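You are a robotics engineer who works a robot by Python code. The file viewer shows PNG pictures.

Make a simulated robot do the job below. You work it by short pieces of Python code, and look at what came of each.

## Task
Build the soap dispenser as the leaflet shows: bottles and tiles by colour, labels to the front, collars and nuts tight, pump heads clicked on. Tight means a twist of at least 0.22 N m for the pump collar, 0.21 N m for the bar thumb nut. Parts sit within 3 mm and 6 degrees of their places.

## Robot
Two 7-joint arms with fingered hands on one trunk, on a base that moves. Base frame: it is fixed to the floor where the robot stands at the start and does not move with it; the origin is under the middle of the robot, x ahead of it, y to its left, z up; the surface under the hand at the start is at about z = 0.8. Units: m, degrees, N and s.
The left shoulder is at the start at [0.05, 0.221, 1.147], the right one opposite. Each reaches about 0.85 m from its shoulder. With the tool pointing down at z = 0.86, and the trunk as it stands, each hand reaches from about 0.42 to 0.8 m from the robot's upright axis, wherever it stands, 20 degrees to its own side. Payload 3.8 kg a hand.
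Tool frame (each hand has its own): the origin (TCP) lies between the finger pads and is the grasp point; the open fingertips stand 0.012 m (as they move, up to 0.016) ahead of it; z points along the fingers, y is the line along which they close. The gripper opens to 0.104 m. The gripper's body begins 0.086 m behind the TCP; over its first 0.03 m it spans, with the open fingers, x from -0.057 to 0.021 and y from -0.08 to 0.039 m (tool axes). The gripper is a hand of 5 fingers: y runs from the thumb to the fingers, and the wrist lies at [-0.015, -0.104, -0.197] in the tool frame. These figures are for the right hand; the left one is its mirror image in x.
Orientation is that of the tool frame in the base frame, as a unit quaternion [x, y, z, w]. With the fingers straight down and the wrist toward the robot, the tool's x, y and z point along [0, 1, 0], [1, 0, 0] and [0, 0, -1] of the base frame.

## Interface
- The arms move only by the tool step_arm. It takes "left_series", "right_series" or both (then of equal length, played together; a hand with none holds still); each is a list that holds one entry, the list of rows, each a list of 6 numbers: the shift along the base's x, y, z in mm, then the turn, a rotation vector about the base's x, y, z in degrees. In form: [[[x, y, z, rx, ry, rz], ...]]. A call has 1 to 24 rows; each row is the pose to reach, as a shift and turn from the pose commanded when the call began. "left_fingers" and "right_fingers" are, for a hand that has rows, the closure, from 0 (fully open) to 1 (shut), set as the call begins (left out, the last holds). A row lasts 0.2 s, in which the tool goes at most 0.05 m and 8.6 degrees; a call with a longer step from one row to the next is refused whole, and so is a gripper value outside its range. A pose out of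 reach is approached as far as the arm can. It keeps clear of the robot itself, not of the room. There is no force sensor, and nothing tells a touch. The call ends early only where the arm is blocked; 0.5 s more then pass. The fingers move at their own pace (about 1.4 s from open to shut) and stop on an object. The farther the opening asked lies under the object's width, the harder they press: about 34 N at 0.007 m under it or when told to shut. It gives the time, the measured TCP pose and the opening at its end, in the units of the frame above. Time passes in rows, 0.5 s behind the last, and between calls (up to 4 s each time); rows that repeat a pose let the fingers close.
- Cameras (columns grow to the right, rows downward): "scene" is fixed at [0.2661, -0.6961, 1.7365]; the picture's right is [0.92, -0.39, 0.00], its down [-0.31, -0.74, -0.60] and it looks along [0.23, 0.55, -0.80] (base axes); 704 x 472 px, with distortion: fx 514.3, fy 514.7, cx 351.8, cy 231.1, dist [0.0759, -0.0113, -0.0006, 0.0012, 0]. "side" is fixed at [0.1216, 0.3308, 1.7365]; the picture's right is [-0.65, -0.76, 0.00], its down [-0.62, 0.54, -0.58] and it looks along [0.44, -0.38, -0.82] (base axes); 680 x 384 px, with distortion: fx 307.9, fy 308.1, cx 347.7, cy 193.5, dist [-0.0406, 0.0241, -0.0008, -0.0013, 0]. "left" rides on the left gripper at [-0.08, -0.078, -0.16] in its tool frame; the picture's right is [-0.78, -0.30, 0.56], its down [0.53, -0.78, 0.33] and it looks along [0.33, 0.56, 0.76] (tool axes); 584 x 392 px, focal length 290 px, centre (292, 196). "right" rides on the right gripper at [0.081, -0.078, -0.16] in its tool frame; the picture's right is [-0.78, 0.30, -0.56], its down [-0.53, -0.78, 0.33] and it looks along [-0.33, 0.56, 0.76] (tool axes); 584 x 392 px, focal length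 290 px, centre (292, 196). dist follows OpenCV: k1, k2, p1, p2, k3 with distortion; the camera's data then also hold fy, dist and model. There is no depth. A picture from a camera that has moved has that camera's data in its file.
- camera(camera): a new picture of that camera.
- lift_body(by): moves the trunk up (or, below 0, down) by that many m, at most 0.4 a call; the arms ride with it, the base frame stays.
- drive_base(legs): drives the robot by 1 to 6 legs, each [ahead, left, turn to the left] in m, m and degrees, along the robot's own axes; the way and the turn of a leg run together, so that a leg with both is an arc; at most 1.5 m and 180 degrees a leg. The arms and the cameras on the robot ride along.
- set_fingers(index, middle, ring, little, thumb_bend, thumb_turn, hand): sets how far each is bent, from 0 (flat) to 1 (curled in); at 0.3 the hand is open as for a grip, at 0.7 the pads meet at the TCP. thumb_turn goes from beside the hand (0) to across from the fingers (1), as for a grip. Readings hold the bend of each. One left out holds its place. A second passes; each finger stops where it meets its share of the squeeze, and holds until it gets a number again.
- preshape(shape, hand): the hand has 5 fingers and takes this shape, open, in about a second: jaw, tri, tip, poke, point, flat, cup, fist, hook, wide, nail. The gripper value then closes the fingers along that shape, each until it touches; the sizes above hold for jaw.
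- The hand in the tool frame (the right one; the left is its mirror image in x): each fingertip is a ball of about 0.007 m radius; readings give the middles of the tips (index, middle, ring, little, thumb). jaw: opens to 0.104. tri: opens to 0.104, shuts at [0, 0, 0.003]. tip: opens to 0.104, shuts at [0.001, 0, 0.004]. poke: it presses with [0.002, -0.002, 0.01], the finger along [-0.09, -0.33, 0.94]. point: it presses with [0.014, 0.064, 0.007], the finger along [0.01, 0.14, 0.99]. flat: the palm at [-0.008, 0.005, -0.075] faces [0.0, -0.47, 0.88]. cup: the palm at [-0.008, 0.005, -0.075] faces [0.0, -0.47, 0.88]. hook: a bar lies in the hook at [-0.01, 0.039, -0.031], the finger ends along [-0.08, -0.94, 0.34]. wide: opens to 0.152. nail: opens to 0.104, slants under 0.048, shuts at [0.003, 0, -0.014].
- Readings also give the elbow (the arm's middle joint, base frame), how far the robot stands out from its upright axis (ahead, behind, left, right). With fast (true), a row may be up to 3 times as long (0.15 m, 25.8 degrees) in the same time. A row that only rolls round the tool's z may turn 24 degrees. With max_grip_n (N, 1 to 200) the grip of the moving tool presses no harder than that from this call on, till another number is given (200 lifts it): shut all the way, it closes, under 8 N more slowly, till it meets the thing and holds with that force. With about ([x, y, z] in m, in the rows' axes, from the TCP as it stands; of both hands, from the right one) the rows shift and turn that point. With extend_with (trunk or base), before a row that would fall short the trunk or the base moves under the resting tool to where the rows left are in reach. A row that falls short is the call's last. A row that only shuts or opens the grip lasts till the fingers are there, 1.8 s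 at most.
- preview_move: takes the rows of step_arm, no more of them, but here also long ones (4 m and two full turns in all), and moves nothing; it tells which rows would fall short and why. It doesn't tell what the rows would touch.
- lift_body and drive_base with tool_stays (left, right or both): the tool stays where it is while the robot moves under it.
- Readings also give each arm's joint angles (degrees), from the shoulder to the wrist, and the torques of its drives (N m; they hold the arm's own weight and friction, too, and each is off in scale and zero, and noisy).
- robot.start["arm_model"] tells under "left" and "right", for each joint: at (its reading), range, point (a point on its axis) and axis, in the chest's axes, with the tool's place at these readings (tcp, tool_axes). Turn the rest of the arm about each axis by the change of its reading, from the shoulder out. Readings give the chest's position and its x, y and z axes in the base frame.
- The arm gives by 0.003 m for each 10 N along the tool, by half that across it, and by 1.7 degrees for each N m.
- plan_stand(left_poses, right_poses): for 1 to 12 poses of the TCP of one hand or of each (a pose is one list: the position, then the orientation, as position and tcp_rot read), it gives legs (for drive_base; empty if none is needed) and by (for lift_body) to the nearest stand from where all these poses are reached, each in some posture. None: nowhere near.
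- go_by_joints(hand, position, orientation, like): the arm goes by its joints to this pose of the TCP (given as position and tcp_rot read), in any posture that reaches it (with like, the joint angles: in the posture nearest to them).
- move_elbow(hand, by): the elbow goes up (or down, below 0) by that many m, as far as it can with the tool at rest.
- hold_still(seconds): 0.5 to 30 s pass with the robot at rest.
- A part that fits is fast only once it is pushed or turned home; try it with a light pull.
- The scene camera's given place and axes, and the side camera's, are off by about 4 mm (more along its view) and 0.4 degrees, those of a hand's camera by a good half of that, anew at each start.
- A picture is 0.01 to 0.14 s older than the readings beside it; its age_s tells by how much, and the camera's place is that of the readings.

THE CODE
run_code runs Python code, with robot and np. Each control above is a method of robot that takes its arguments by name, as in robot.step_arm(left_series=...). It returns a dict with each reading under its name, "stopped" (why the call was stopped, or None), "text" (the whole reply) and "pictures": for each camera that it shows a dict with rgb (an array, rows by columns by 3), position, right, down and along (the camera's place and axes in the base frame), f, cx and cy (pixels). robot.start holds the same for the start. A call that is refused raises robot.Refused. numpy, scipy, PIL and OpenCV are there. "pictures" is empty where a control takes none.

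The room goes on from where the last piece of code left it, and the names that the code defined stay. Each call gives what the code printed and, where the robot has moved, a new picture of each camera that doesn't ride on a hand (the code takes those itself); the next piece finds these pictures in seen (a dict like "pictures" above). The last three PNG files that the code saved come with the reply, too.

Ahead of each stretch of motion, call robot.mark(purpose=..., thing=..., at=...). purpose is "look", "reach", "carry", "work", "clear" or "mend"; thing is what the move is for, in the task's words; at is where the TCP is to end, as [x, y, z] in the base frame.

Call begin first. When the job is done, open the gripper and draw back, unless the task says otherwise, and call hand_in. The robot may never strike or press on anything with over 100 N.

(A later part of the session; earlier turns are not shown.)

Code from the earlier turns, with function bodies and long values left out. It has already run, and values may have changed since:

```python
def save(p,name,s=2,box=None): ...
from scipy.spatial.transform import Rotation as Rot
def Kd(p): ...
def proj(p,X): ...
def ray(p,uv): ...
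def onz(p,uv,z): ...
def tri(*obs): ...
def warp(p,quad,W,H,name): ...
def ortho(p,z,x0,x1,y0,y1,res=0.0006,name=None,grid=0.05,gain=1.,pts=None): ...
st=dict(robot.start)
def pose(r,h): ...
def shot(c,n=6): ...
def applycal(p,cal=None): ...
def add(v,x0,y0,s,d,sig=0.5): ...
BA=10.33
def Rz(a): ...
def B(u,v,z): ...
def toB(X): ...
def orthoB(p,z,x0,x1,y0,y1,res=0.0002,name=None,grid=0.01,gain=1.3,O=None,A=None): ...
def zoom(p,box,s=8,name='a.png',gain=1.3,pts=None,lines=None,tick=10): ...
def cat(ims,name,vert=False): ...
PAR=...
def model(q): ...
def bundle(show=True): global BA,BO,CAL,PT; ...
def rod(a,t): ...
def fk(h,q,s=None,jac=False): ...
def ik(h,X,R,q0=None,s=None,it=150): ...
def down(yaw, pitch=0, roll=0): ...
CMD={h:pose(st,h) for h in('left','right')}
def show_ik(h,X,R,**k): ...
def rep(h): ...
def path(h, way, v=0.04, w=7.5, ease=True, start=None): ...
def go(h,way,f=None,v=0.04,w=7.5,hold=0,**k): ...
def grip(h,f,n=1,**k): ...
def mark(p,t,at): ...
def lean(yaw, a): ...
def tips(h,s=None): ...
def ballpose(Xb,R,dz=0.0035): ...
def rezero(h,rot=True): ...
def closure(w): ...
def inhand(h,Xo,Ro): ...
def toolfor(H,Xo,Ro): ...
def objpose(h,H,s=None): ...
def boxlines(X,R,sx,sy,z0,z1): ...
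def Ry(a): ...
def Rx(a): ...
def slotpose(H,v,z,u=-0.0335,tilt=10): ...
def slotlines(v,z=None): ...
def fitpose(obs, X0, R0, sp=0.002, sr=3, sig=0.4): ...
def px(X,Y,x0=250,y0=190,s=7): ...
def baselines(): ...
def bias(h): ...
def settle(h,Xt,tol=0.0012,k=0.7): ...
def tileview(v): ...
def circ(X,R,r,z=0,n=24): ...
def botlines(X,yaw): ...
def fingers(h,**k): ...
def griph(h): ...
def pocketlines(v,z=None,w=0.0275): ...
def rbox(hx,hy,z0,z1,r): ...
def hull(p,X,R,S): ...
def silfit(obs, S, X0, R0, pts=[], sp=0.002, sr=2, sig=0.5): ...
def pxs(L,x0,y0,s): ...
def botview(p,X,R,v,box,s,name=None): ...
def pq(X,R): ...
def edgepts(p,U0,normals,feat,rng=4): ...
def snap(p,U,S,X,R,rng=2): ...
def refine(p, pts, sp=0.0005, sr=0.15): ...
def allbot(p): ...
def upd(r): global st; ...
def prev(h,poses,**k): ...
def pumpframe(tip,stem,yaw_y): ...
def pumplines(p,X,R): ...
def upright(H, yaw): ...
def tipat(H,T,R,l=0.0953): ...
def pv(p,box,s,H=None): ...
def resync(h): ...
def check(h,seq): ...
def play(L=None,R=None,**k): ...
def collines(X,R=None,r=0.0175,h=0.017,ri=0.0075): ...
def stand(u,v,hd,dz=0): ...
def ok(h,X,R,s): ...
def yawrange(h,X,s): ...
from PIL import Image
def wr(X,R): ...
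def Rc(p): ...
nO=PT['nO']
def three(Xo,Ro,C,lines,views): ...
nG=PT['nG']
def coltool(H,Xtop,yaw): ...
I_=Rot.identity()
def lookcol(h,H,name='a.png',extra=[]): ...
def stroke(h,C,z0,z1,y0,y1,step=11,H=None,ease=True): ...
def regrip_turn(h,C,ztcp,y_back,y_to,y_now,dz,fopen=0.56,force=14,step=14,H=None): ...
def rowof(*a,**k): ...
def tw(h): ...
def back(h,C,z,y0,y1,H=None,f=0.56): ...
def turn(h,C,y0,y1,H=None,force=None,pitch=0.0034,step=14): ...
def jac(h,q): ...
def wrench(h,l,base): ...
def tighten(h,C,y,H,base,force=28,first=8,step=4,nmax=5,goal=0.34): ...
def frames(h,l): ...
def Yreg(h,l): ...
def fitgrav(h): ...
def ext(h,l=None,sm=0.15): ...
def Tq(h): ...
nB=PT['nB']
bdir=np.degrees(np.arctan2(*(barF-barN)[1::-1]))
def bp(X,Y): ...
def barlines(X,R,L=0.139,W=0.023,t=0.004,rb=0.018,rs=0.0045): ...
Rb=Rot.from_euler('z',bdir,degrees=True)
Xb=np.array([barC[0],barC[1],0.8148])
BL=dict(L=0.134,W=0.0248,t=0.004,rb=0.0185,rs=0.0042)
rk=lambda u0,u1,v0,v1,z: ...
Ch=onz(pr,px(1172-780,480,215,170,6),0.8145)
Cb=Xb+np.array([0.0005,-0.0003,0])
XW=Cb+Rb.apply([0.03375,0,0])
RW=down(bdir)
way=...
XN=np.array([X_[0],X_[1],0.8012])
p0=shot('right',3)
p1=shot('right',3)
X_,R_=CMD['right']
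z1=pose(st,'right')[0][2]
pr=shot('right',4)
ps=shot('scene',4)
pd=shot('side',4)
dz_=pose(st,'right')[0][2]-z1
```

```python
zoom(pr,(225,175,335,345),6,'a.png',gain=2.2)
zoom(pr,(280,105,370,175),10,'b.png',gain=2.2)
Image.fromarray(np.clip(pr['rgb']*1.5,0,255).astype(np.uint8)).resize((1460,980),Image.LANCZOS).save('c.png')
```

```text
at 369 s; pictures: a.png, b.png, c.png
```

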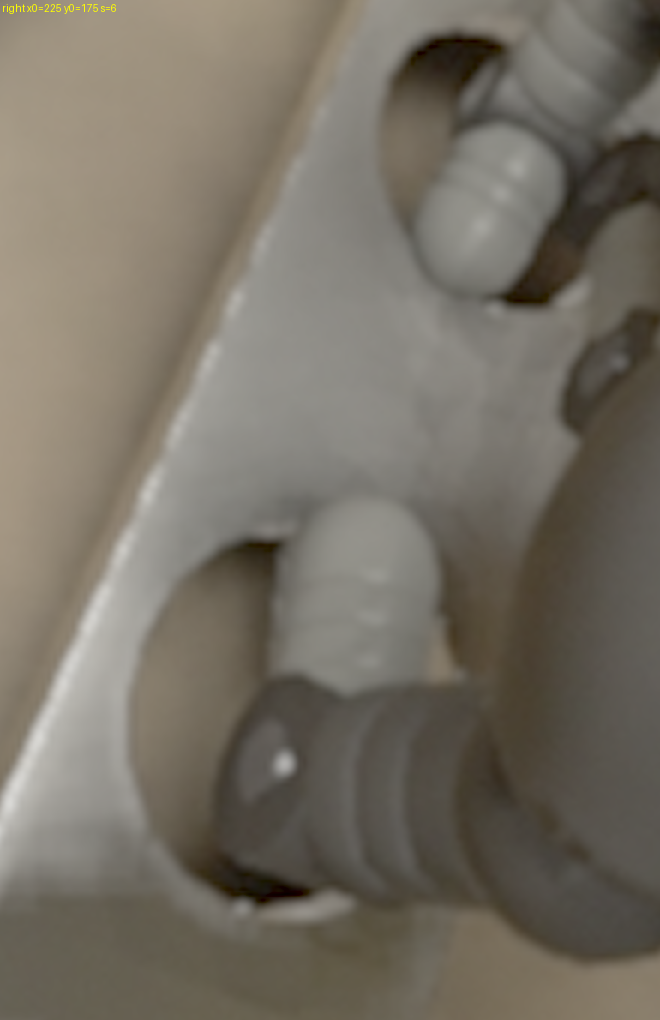

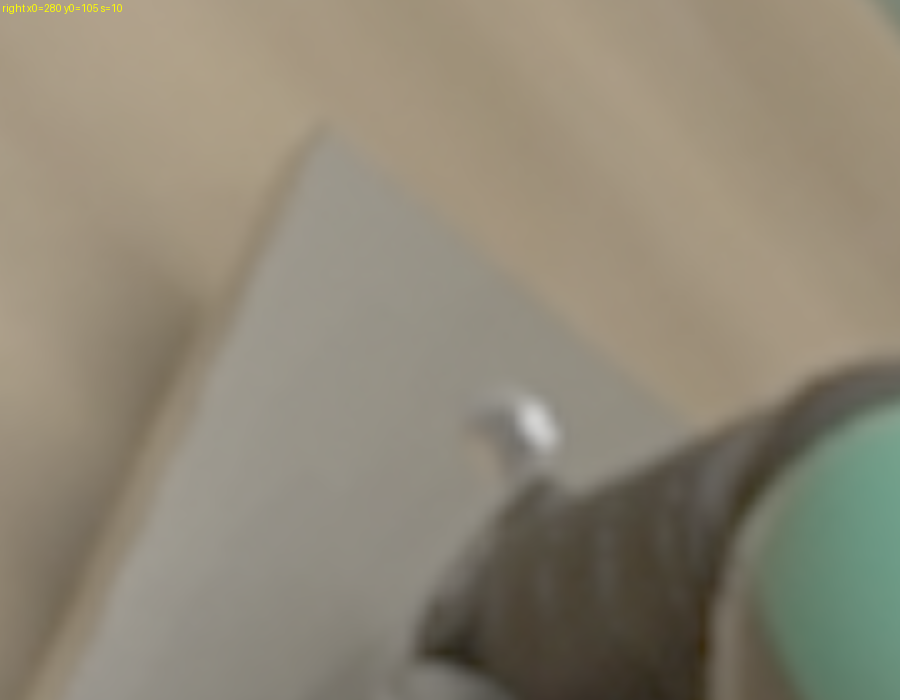

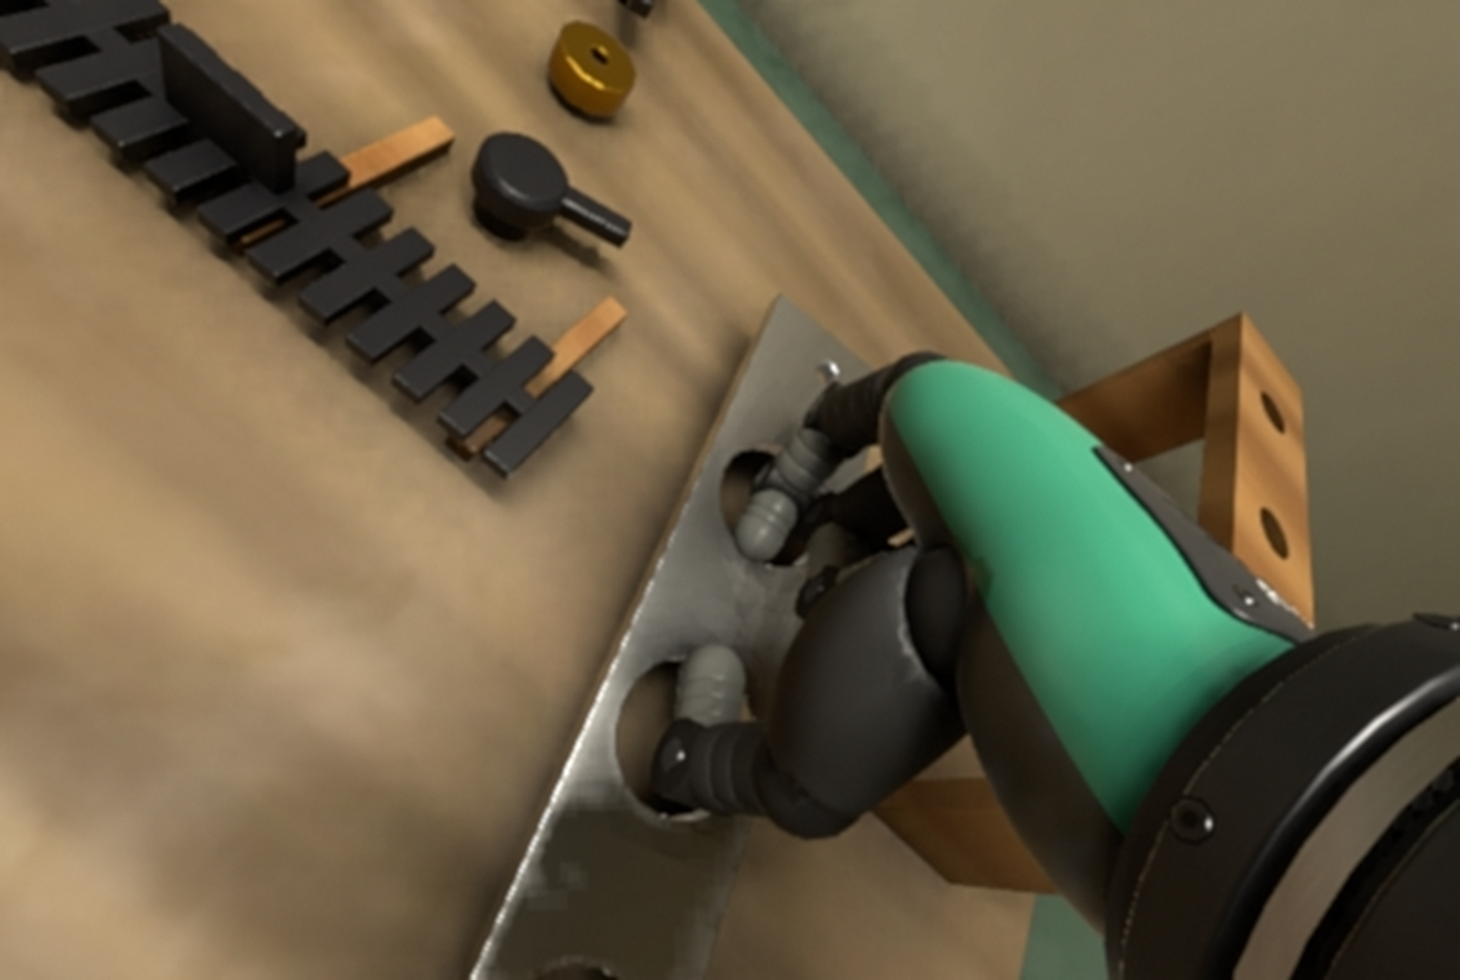

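```python
for nm,(uv,z) in dict(boardFR=((648.5,324),0.81),boardNR=((433,469),0.81),boardNL=((222,164),0.81),plateFR=(px(488,916,290,170,6),0.8153),plateBR=(px(803,728,290,170,6),0.8153),plateFL=(px(68,362,290,170,6),0.8153)).items():
    print(nm,np.round(toB(onz(ps,uv,z))*1000))
for nm,(uv,z) in dict(grFR=(bp(503,473),0.822),grBR=(bp(593,388),0.822),stick=(bp(621,308),0.815)).items():
    print(nm,np.round(toB(onz(pr,uv,z))*1000))
X_,R_=CMD['right']; zc=X_[2]
way=[(B(0.060,-0.294,zc),down(BA+27)),(B(-0.020,-0.270,zc),down(BA+58)),(B(-0.072,-0.247,zc),down(BA+90))]
PR=path('right',way,v=0.02,w=6)
for X,R in PR:
    y=R.apply([0,1,0]); x=R.apply([1,0,0])
    print(np.round(toB(X)[:2]*1000),'far',np.round(toB(X+0.1*y+0.025*x)[:2]*1000),'near',np.round(toB(X-0.168*y-0.025*x)[:2]*1000),np.round(toB(X-0.168*y+0.025*x)[:2]*1000),'palm',np.round(toB(X+0.04*y-0.058*x)[:2]*1000))
prev('right',PR)
```

```text
boardFR [ 355. -429.  810.]
boardNR [-159. -411.  810.]
boardNL [-158.  429.  810.]
plateFR [ -96. -139.  815.]
plateBR [  35. -139.  815.]
plateFL [-98. 136. 815.]
grFR [ 124. -206.  822.]
grBR [ 161. -207.  822.]
stick [ 195. -195.  815.]
[ 130. -276.] far [ 220. -227.] near [ -27. -342.] [ -39. -294.] palm [ 183. -322.]
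[ 112. -281.] far [ 199. -227.] near [ -41. -356.] [ -56. -308.] palm [ 167. -324.]
[  93. -285.] far [ 178. -226.] near [ -55. -369.] [ -72. -322.] palm [ 151. -325.]
[  75. -290.] far [ 156. -226.] near [ -68. -382.] [ -88. -336.] palm [ 136. -327.]
[  58. -293.] far [ 134. -224.] near [ -79. -394.] [-102. -350.] palm [ 120. -326.]
[  43. -289.] far [ 113. -213.] near [ -83. -403.] [-111. -361.] palm [ 109. -315.]
[  29. -285.] far [  90. -202.] near [ -86. -410.] [-117. -371.] palm [  96. -304.]
[  14. -280.] far [  68. -192.] near [ -88. -416.] [-123. -381.] palm [  83. -293.]
[  -0. -276.] far [  44. -183.] near [ -88. -421.] [-127. -389.] palm [  70. -282.]
[ -15. -272.] far [  20. -175.] near [ -88. -425.] [-130. -397.] palm [  56. -271.]
[ -26. -267.] far [  -0. -168.] near [ -84. -427.] [-128. -403.] palm [  44. -260.]
[ -35. -263.] far [ -19. -161.] near [ -77. -428.] [-123. -409.] palm [  34. -249.]
[ -44. -259.] far [ -39. -156.] near [ -70. -427.] [-118. -412.] palm [  23. -238.]
[ -53. -255.] far [ -58. -152.] near [ -62. -425.] [-111. -415.] palm [  12. -228.]
[ -62. -251.] far [ -77. -149.] near [ -55. -421.] [-105. -416.] palm [  -1. -217.]
[ -69. -248.] far [ -91. -148.] near [ -49. -417.] [ -99. -415.] palm [ -10. -210.]
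[ -72. -247.] far [ -97. -147.] near [ -47. -415.] [ -97. -415.] palm [ -14. -207.]
every row is in reach
at 369 s; pictures: scene, side
```

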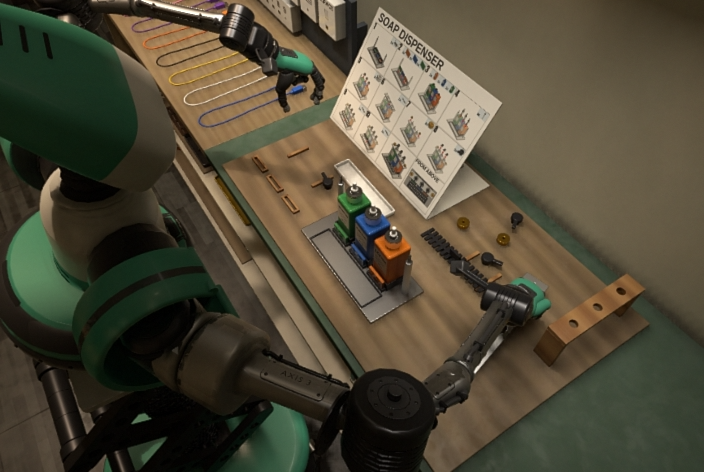

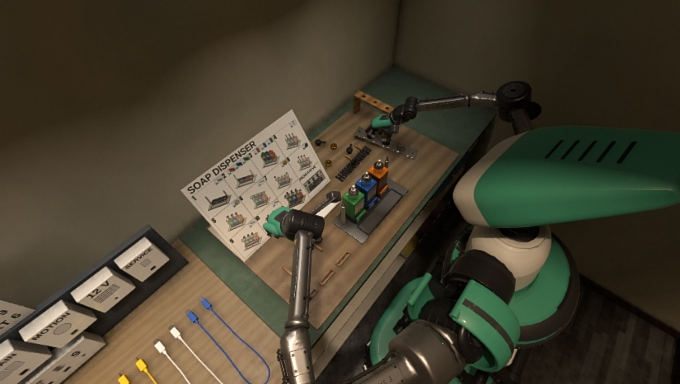

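```python
way=[(B(0.060,-0.293,zc),down(BA+27)),(B(-0.020,-0.262,zc),down(BA+58)),(B(-0.072,-0.246,zc),down(BA+90))]
PR=path('right',way,v=0.02,w=6)
mark('carry','raise the bar on the base for a full grip',B(-0.072,-0.19,0.815))
play(R=PR,rf=1.0,max_grip_n=10)
print(ext('right')[0], st['right_fingertips'])
pr=shot('right',4); ps=shot('scene',4); pd=shot('side',4)
Xt_,Rt_=pose(st,'right')
Rb2=Rot.from_euler('z',BA+90,degrees=True)*Rot.from_euler('y',-4,degrees=True)
Cb2=np.array([*(Xt_+Rt_.apply([0.0015,-0.03375,0]))[:2],0.8145+0.0095])
zoom(pr,(120,60,400,392),3,'a.png',gain=2.0,lines=barlines(Cb2,Rb2,**BL)+baselines())
zoom(pd,(360,140,460,215),12,'b.png',gain=1.6,lines=barlines(Cb2,Rb2,**BL))
zoom(ps,(340,270,490,440),6,'c.png',gain=1.4,lines=barlines(Cb2,Rb2,**BL));
```

```text
right t 373.0 B [ -71.6 -247.2  817.4] err [ 0.7 -1.1 -0.8] [ 0.  -0.1 -0.1] open 0.0242 q [98.1, 84.4, -109.1, 103.5, 124.6, -62.6, -86.1] tq [6.02, 0.58, 9.58, 1.42, 0.67, 0.21, 0.28]
[ 0.14 -0.37  2.35 -0.07  0.05 -0.01] [[0.0028, 0.0196, -0.0136], [-0.0078, -0.0015, -0.0585], [-0.026, -0.0043, -0.066], [-0.0369, -0.0054, -0.0704], [0.0028, -0.0224, -0.0146]]
at 373 s; pictures: scene, side, a.png, b.png, c.png
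```

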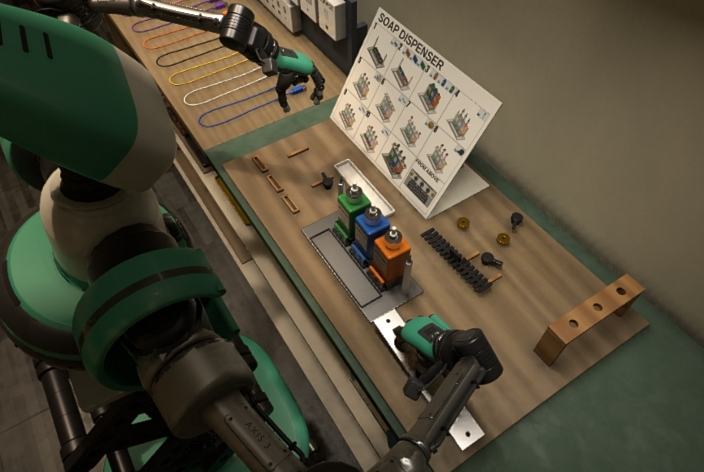

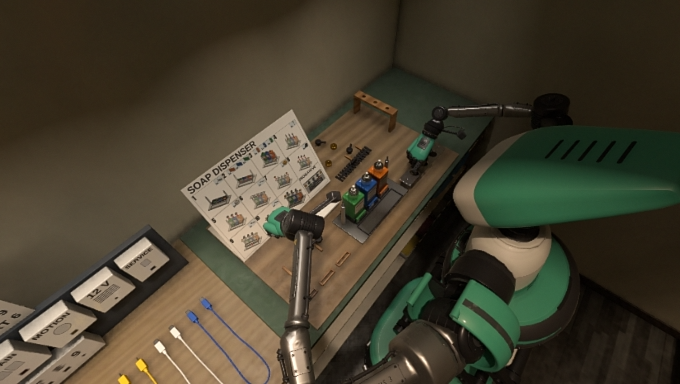

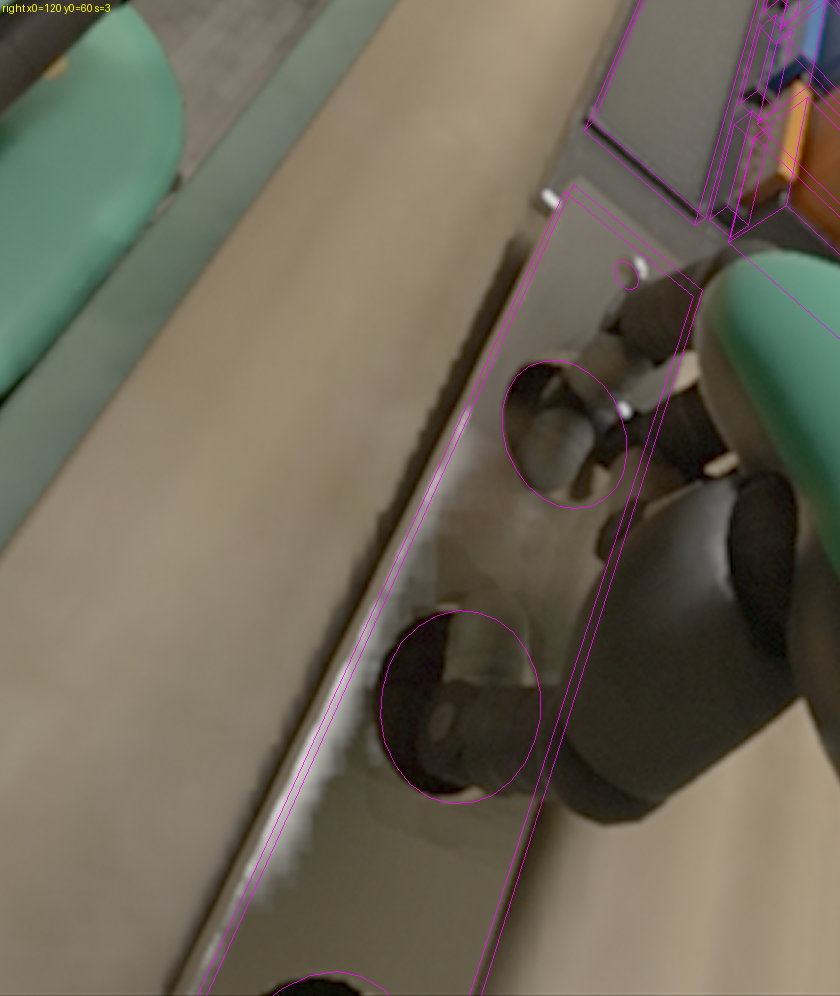

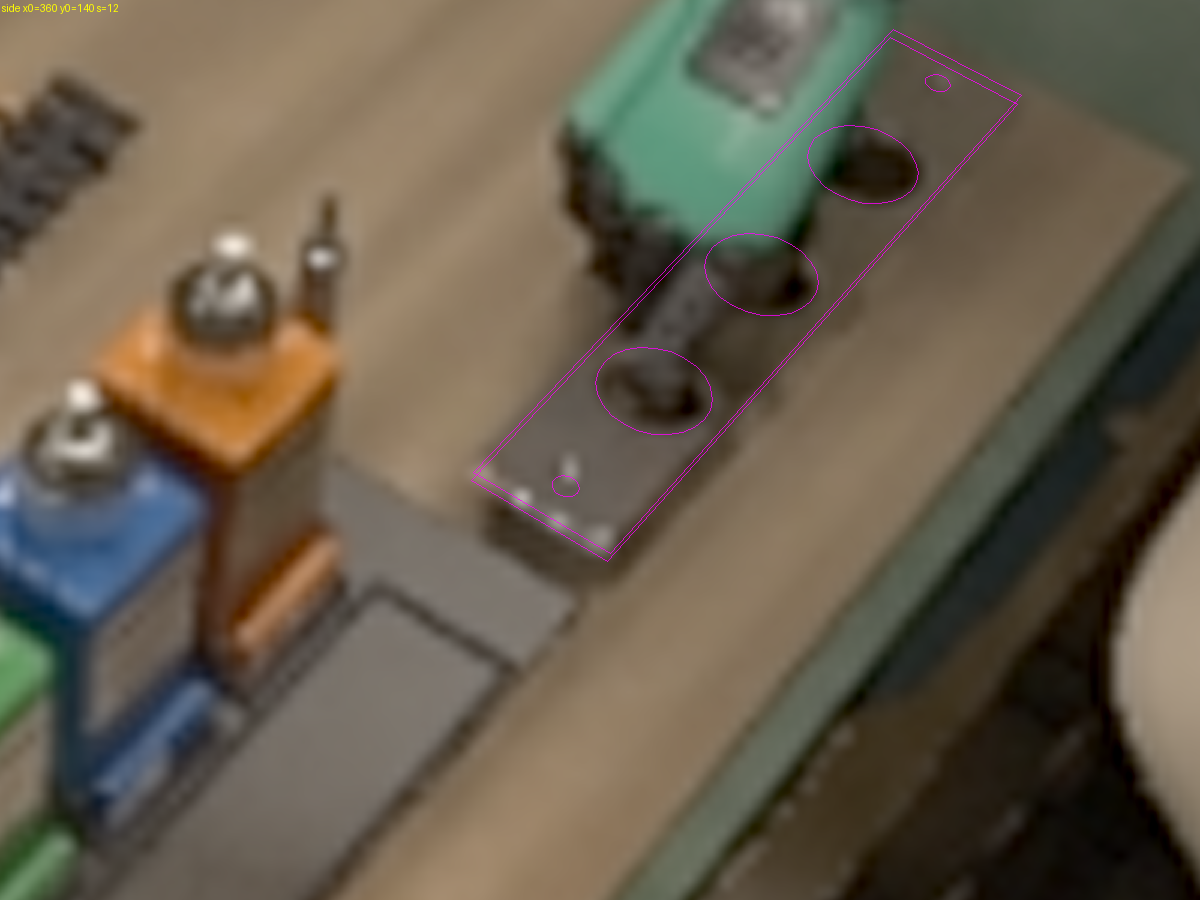

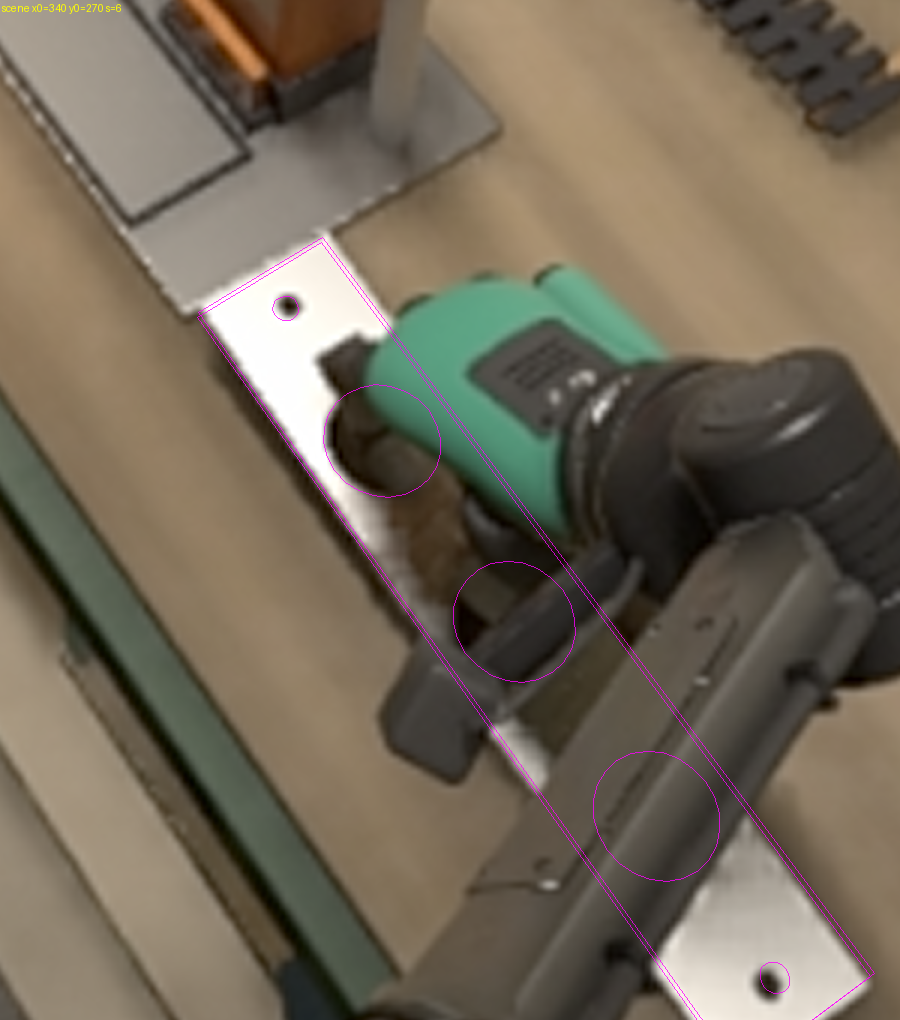

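```python
X_,R_=CMD['right']
go('right',[(B(-0.073,-0.192,zc),R_),(B(-0.073,-0.188,zc-0.0075),R_)],v=0.014)
print(ext('right')[0])
X_,R_=CMD['right']
RT_=down(BA)
mark('reach','bar by its raised middle',B(-0.074,-0.222,0.821))
way=[(X_+[0,0,0.028],R_),(B(-0.074,-0.21,0.862),down(BA+45)),(B(-0.074,-0.222,0.855),RT_)]
play(R=[(X_,R_)]+path('right',way,w=8.4,v=0.025),rf=0.60)
r=robot.preshape(shape='tri',hand='right'); upd(r); rep('right')
pr=shot('right',5); ps=shot('scene',4); pd=shot('side',4)
Rb2=Rot.from_euler('z',BA+90,degrees=True)*Rot.from_euler('y',-2.2,degrees=True)
Cb2=B(-0.074,-0.222,0.8145+0.0052)
zoom(pr,(20,100,400,392),3,'a.png',gain=2.0,lines=barlines(Cb2,Rb2,**BL)+baselines())
zoom(pd,(360,140,460,215),12,'b.png',gain=1.6,lines=barlines(Cb2,Rb2,**BL))
zoom(ps,(340,260,490,430),6,'c.png',gain=1.4,lines=barlines(Cb2,Rb2,**BL));
```

```text
right t 374.6 B [ -72.9 -189.2  813.8] err [ 0.3 -1.1  3.1] [-0.1 -0.2 -0.1] open 0.0247 q [96.0, 80.2, -108.2, 109.4, 120.7, -56.0, -77.0] tq [4.58, 1.06, 7.15, 3.19, 0.41, 0.36, 0.14]
[-1.33  2.05 -4.42 -0.02 -0.12  0.04]
right t 378.8 B [ -73.  -223.6  855.1] err [ 1.3 -1.4  0.1] [-0.1 -0.3  0.1] open 0.0416 q [98.2, 98.8, -108.0, 140.4, 44.4, -53.8, 56.6] tq [3.24, 1.05, 8.12, 3.28, -0.3, 0.66, 0.22]
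right t 379.7 B [ -72.9 -223.5  855.2] err [ 1.4 -1.3  0.2] [-0.2 -0.3  0.2] open 0.0991 q [98.2, 98.7, -108.0, 140.4, 44.4, -53.9, 56.4] tq [3.28, 1.04, 7.92, 3.15, -0.25, 0.74, 0.2]
at 380 s; pictures: scene, side, a.png, b.png, c.png
```

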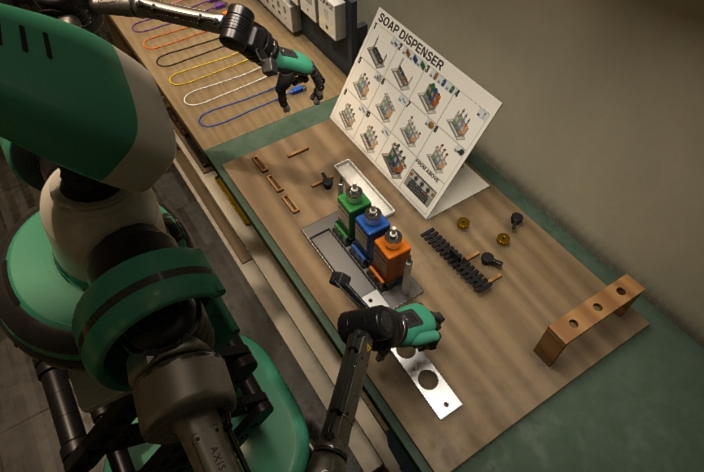

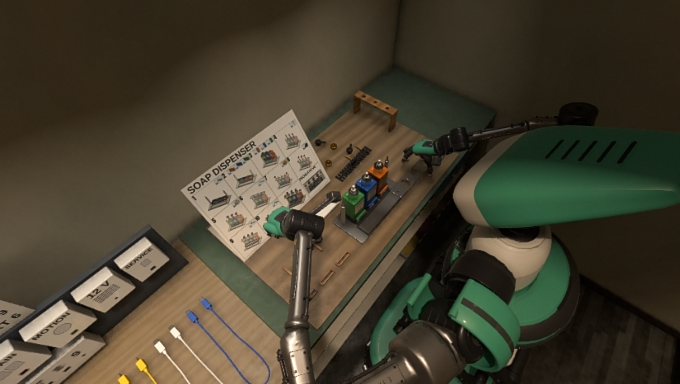

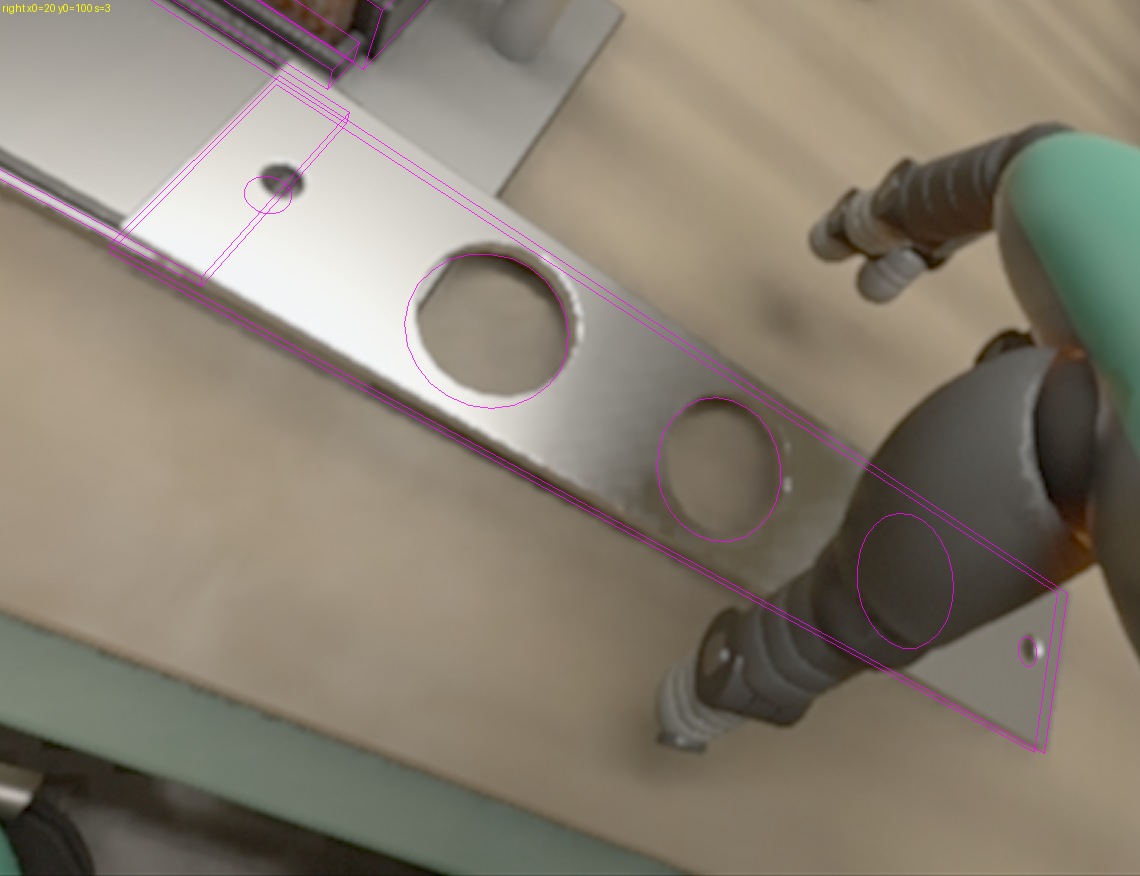

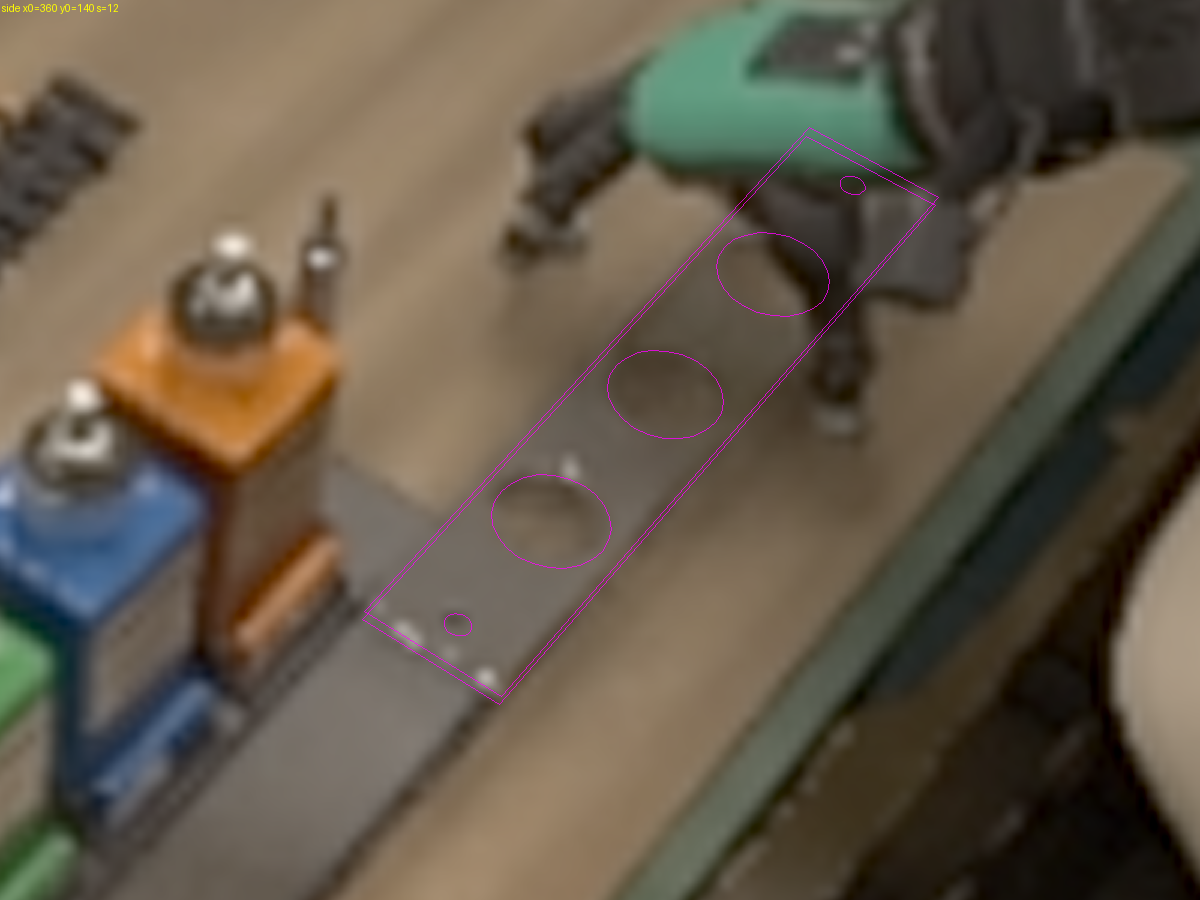

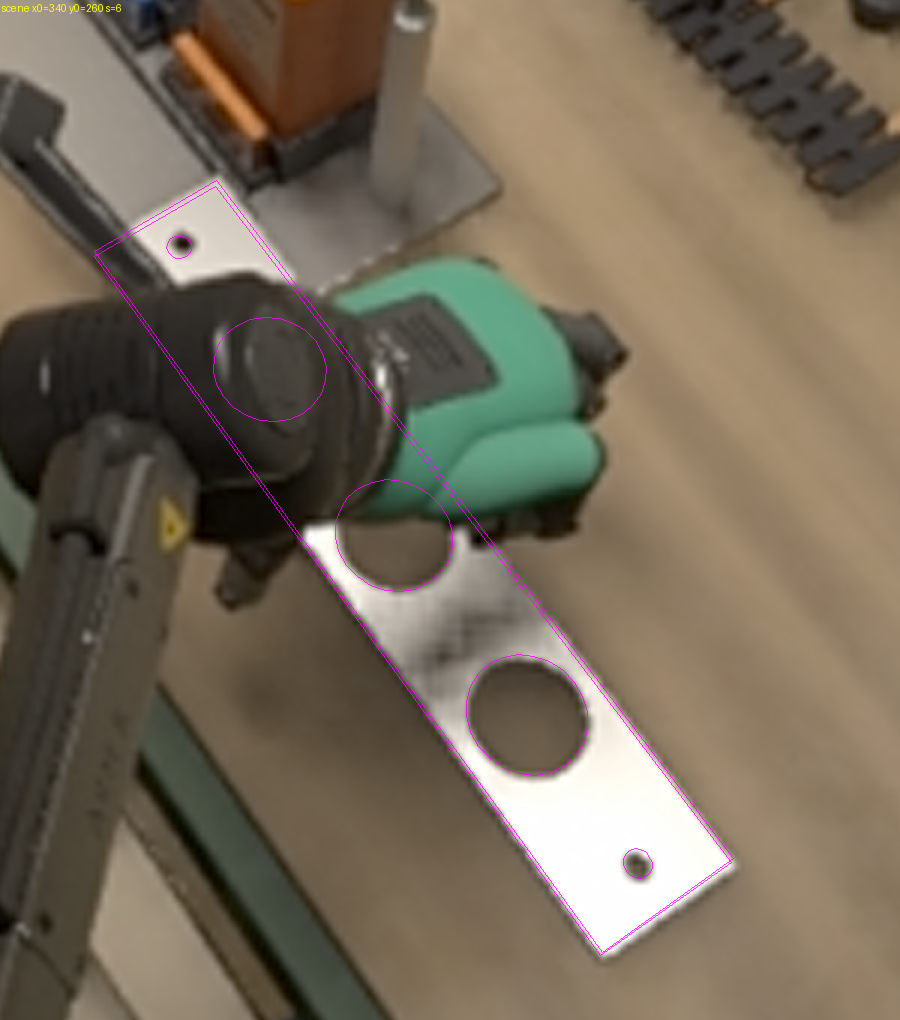

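```python
obs=[(pr,[0.12,0,0],px(282,181,20,100,3)),(pr,[-0.12,0,0],px(1031,650,20,100,3)),(pr,[0.0675,0,0],px(497,319,20,100,3)),(pr,[0,0,0],px(723,466,20,100,3)),
     (ps,[0.12,0,0],px(182,243,340,260,6)),(ps,[-0.12,0,0],px(638,865,340,260,6))]
Xf,Rf=fitpose(obs,Cb2,Rb2,sp=0.002,sr=0.7)
print(toB(Xf)*1000, Rf.as_euler('ZYX',degrees=True)-[BA,0,0])
hd_=Rf.as_euler('ZYX',degrees=True)[0]
Rg=Rot.from_rotvec(np.radians(-2.0)*Rf.apply([0,1,0]))*down(hd_-90); print(Rg.apply([1,0,0]),Rf.apply([1,0,0]))
XG=np.array([Xf[0]-0.0005,Xf[1]+0.0005,0.8208])
go('right',[(XG+[0,0,0.010],Rg),(XG,Rg)],f=0.41,v=0.01)
print(ext('right')[0])
play(R=[(XG,Rg)]*5,rf=1.0,max_grip_n=20)
print(ext('right')[0], st['right_fingertips'])
p1=shot('right',4)
zoom(p1,(215,185,340,310),7,'a.png',gain=2.0);
```

```text
fit [-0.1 -1.6  0.5] [ 0.   0.1 -0.9] res px [-0.8  0.6 -0.6  0.8  0.3  0.2  0.9 -1.3  1.  -0.2 -0.  -0.3]
[ -72.3807 -222.1112  820.2304] [89.1332 -2.1386  0.0328]
[-0.1633  0.986   0.0349] [-0.1633  0.9859  0.0373]
right t 381.2 B [ -71.6 -220.5  822. ] err [1.  1.2 1.2] [-0.3 -0.1  0.1] open 0.0613 q [94.6, 96.0, -111.5, 137.1, 37.7, -48.5, 62.7] tq [3.16, 1.9, 7.24, 4.01, -0.2, 0.59, 0.28]
[-1.47 -0.4   1.8   0.01 -0.01 -0.08]
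right t 383.3 B [ -71.5 -220.3  821.9] err [1.1 1.4 1.1] [-0.3 -0.1  0.2] open 0.0405 q [94.6, 96.0, -111.5, 137.2, 37.6, -48.5, 62.7] tq [3.0, 2.01, 7.28, 3.78, -0.19, 0.58, 0.26]
[-1.25 -0.64  1.47  0.05  0.03 -0.04] [[0.0087, 0.0277, 0.0034], [-0.0087, 0.0275, 0.0037], [-0.0246, -0.0072, -0.0637], [-0.036, -0.0069, -0.0691], [-0.0001, -0.0315, 0.003]]
at 383 s; pictures: scene, side, a.png
```

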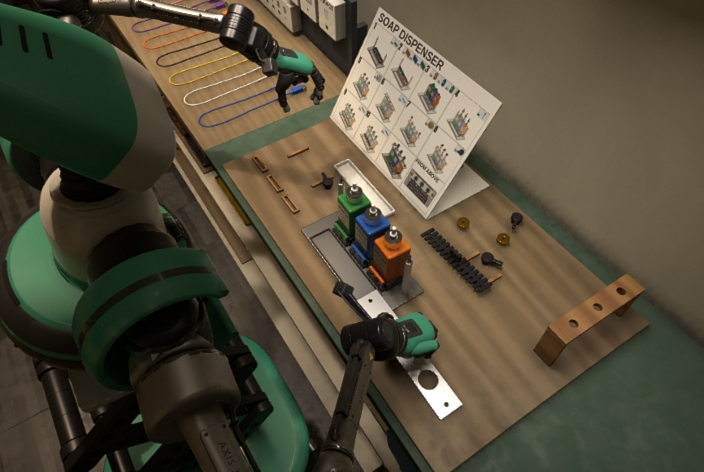

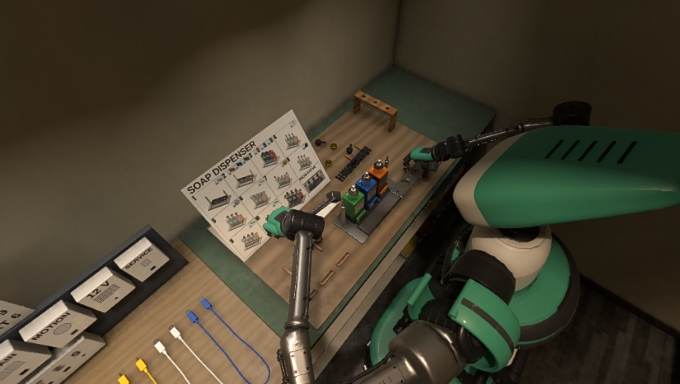

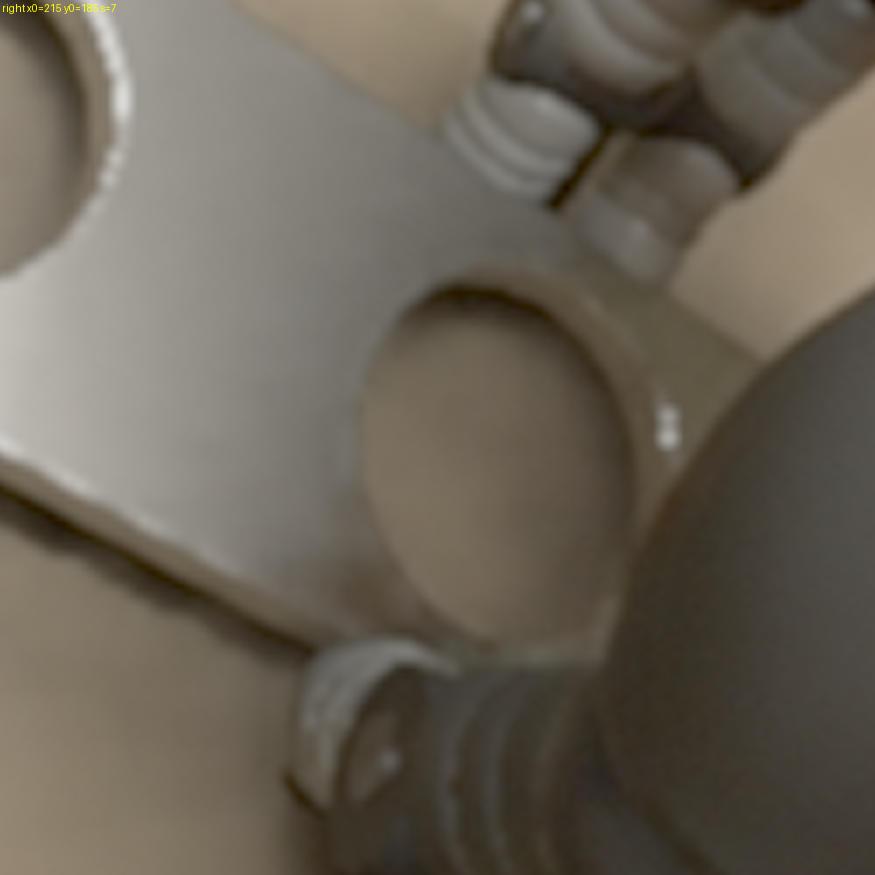

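```python
HB=inhand('right',Xf+np.array([0.0,0.0005,0]),Rf); print(HB[0]*1000,HB[1].as_euler('ZYX',degrees=True))
X_,R_=CMD['right']
mark('carry','bar onto the posts',B(0,0,0.932))
go('right',[(X_+[0.002,0,0.022],down(hd_-90+2))],v=0.008)
print(ext('right')[0], st['right_fingertips'])
pr=shot('right',4); ps=shot('scene',4); pd=shot('side',4)
Xo,Ro=objpose('right',HB)
zoom(pr,(20,100,420,392),3,'a.png',gain=2.0,lines=barlines(Xo,Ro,**BL))
zoom(ps,(340,260,490,430),6,'c.png',gain=1.4,lines=barlines(Xo,Ro,**BL));
```

```text
[-1.3498 -0.8207  1.6294] [   0.1643    0.437  -179.9109]
right t 384.5 B [ -71.6 -222.7  843.8] err [-0.6 -1.   1. ] [0.1 0.2 0. ] open 0.0402 q [95.8, 97.6, -108.0, 138.8, 43.1, -51.3, 56.6] tq [4.0, 1.74, 8.72, 3.73, -0.28, 0.94, 0.22]
[-1.47 -0.79  5.61  0.13  0.14  0.11] [[0.0087, 0.0277, 0.0034], [-0.0087, 0.0275, 0.0037], [-0.0247, -0.0048, -0.0647], [-0.0374, -0.0061, -0.0704], [-0.0001, -0.0315, 0.003]]
at 385 s; pictures: scene, side, a.png, c.png
```

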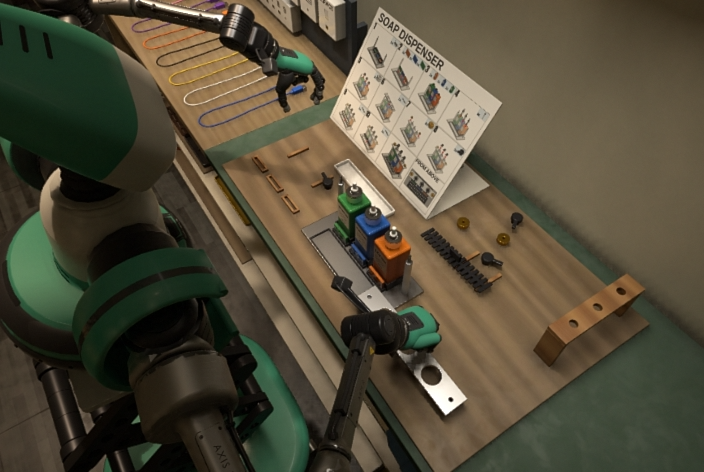

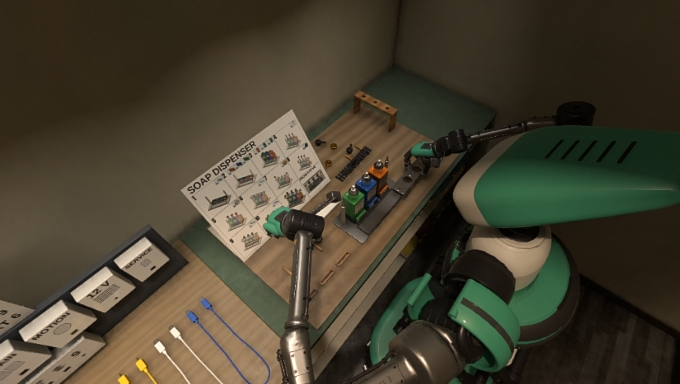

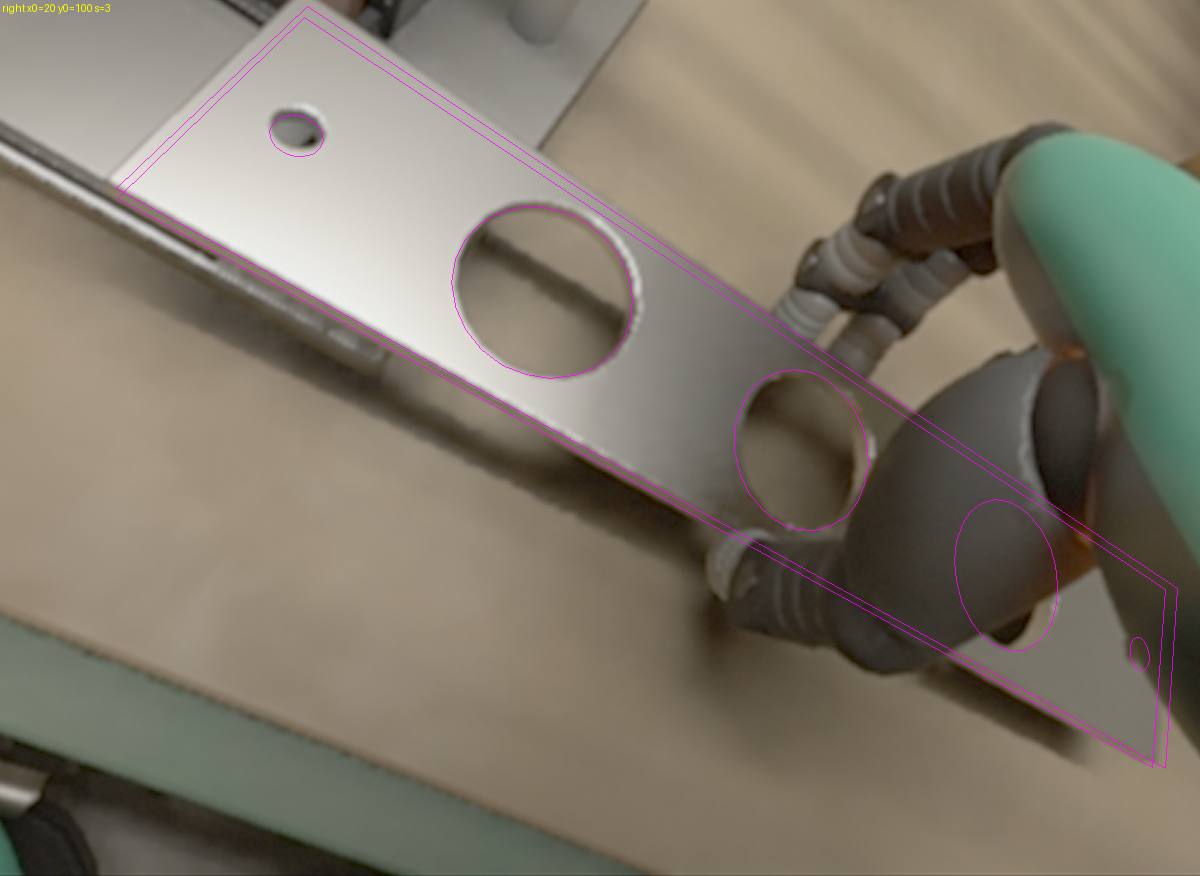

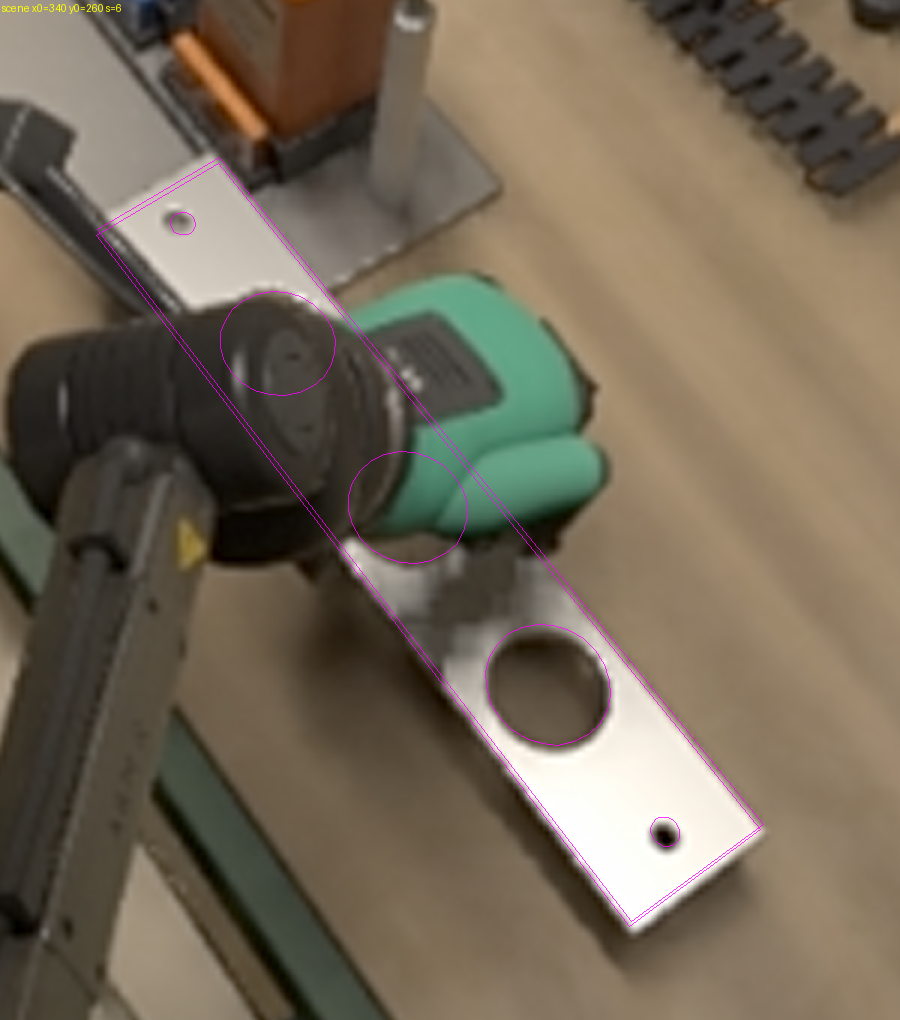

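```python
M_=model(PAR); sL,sR=M_['studL'],M_['studR']; print(toB(sL)*1000,toB(sR)*1000)
def bartool(u,v,ztop,dy=0):
    return toolfor(HB,B(u,v,ztop),Rot.from_euler('z',BA+90+dy,degrees=True))
way=[bartool(-0.047,-0.217,0.93,20),bartool(-0.025,-0.17,1.0,15),bartool(-0.002,-0.03,1.005,2),bartool(0,0,0.992),bartool(0,0,0.963)]
PR=path('right',way,v=0.03,w=6)
play(R=PR)
print(ext('right')[0], st['right_fingertips'])
pr=shot('right',5); ps=shot('scene',5); pd=shot('side',5)
Xo,Ro=objpose('right',HB); print(toB(Xo)*1000,Ro.as_euler('ZYX',degrees=True)-[BA+90,0,0])
def asm(): return [circ(sL,I_,0.003),circ(sR,I_,0.003)]+[circ(np.array([n_[0],n_[1],0.948]),I_,0.0165) for n_ in (nG,nB,nO)]
zoom(pr,(20,100,420,392),4,'a.png',gain=1.5,lines=barlines(Xo,Ro,**BL)+asm())
zoom(ps,(320,150,440,285),8,'c.png',gain=1.4,lines=barlines(Xo,Ro,**BL)+asm())
zoom(pd,(325,140,405,220),12,'b.png',gain=1.6,lines=barlines(Xo,Ro,**BL)+asm());
```

```text
[ -0.     119.7071 948.5688] [   0.     -119.7071  948.5688]
right t 388.0 B [  0.6   3.8 963.7] err [-0.7  2.4 -0.9] [0.1 0.1 0.3] open 0.0388 q [110.6, 45.6, -96.7, 125.5, 60.8, -81.0, 83.1] tq [9.39, 0.56, 10.1, -0.58, -0.52, 0.4, 0.17]
[-1.14 -0.99  4.57  0.03  0.2   0.1 ] [[0.0083, 0.0265, 0.0041], [-0.0087, 0.0284, 0.0037], [-0.0249, -0.0048, -0.0666], [-0.0374, -0.0061, -0.0704], [0.0, -0.0323, 0.0028]]
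[ -0.245    2.4559 962.0787] [ 0.2758 -0.1142  0.1184]
at 388 s; pictures: scene, side, a.png, c.png, b.png
```

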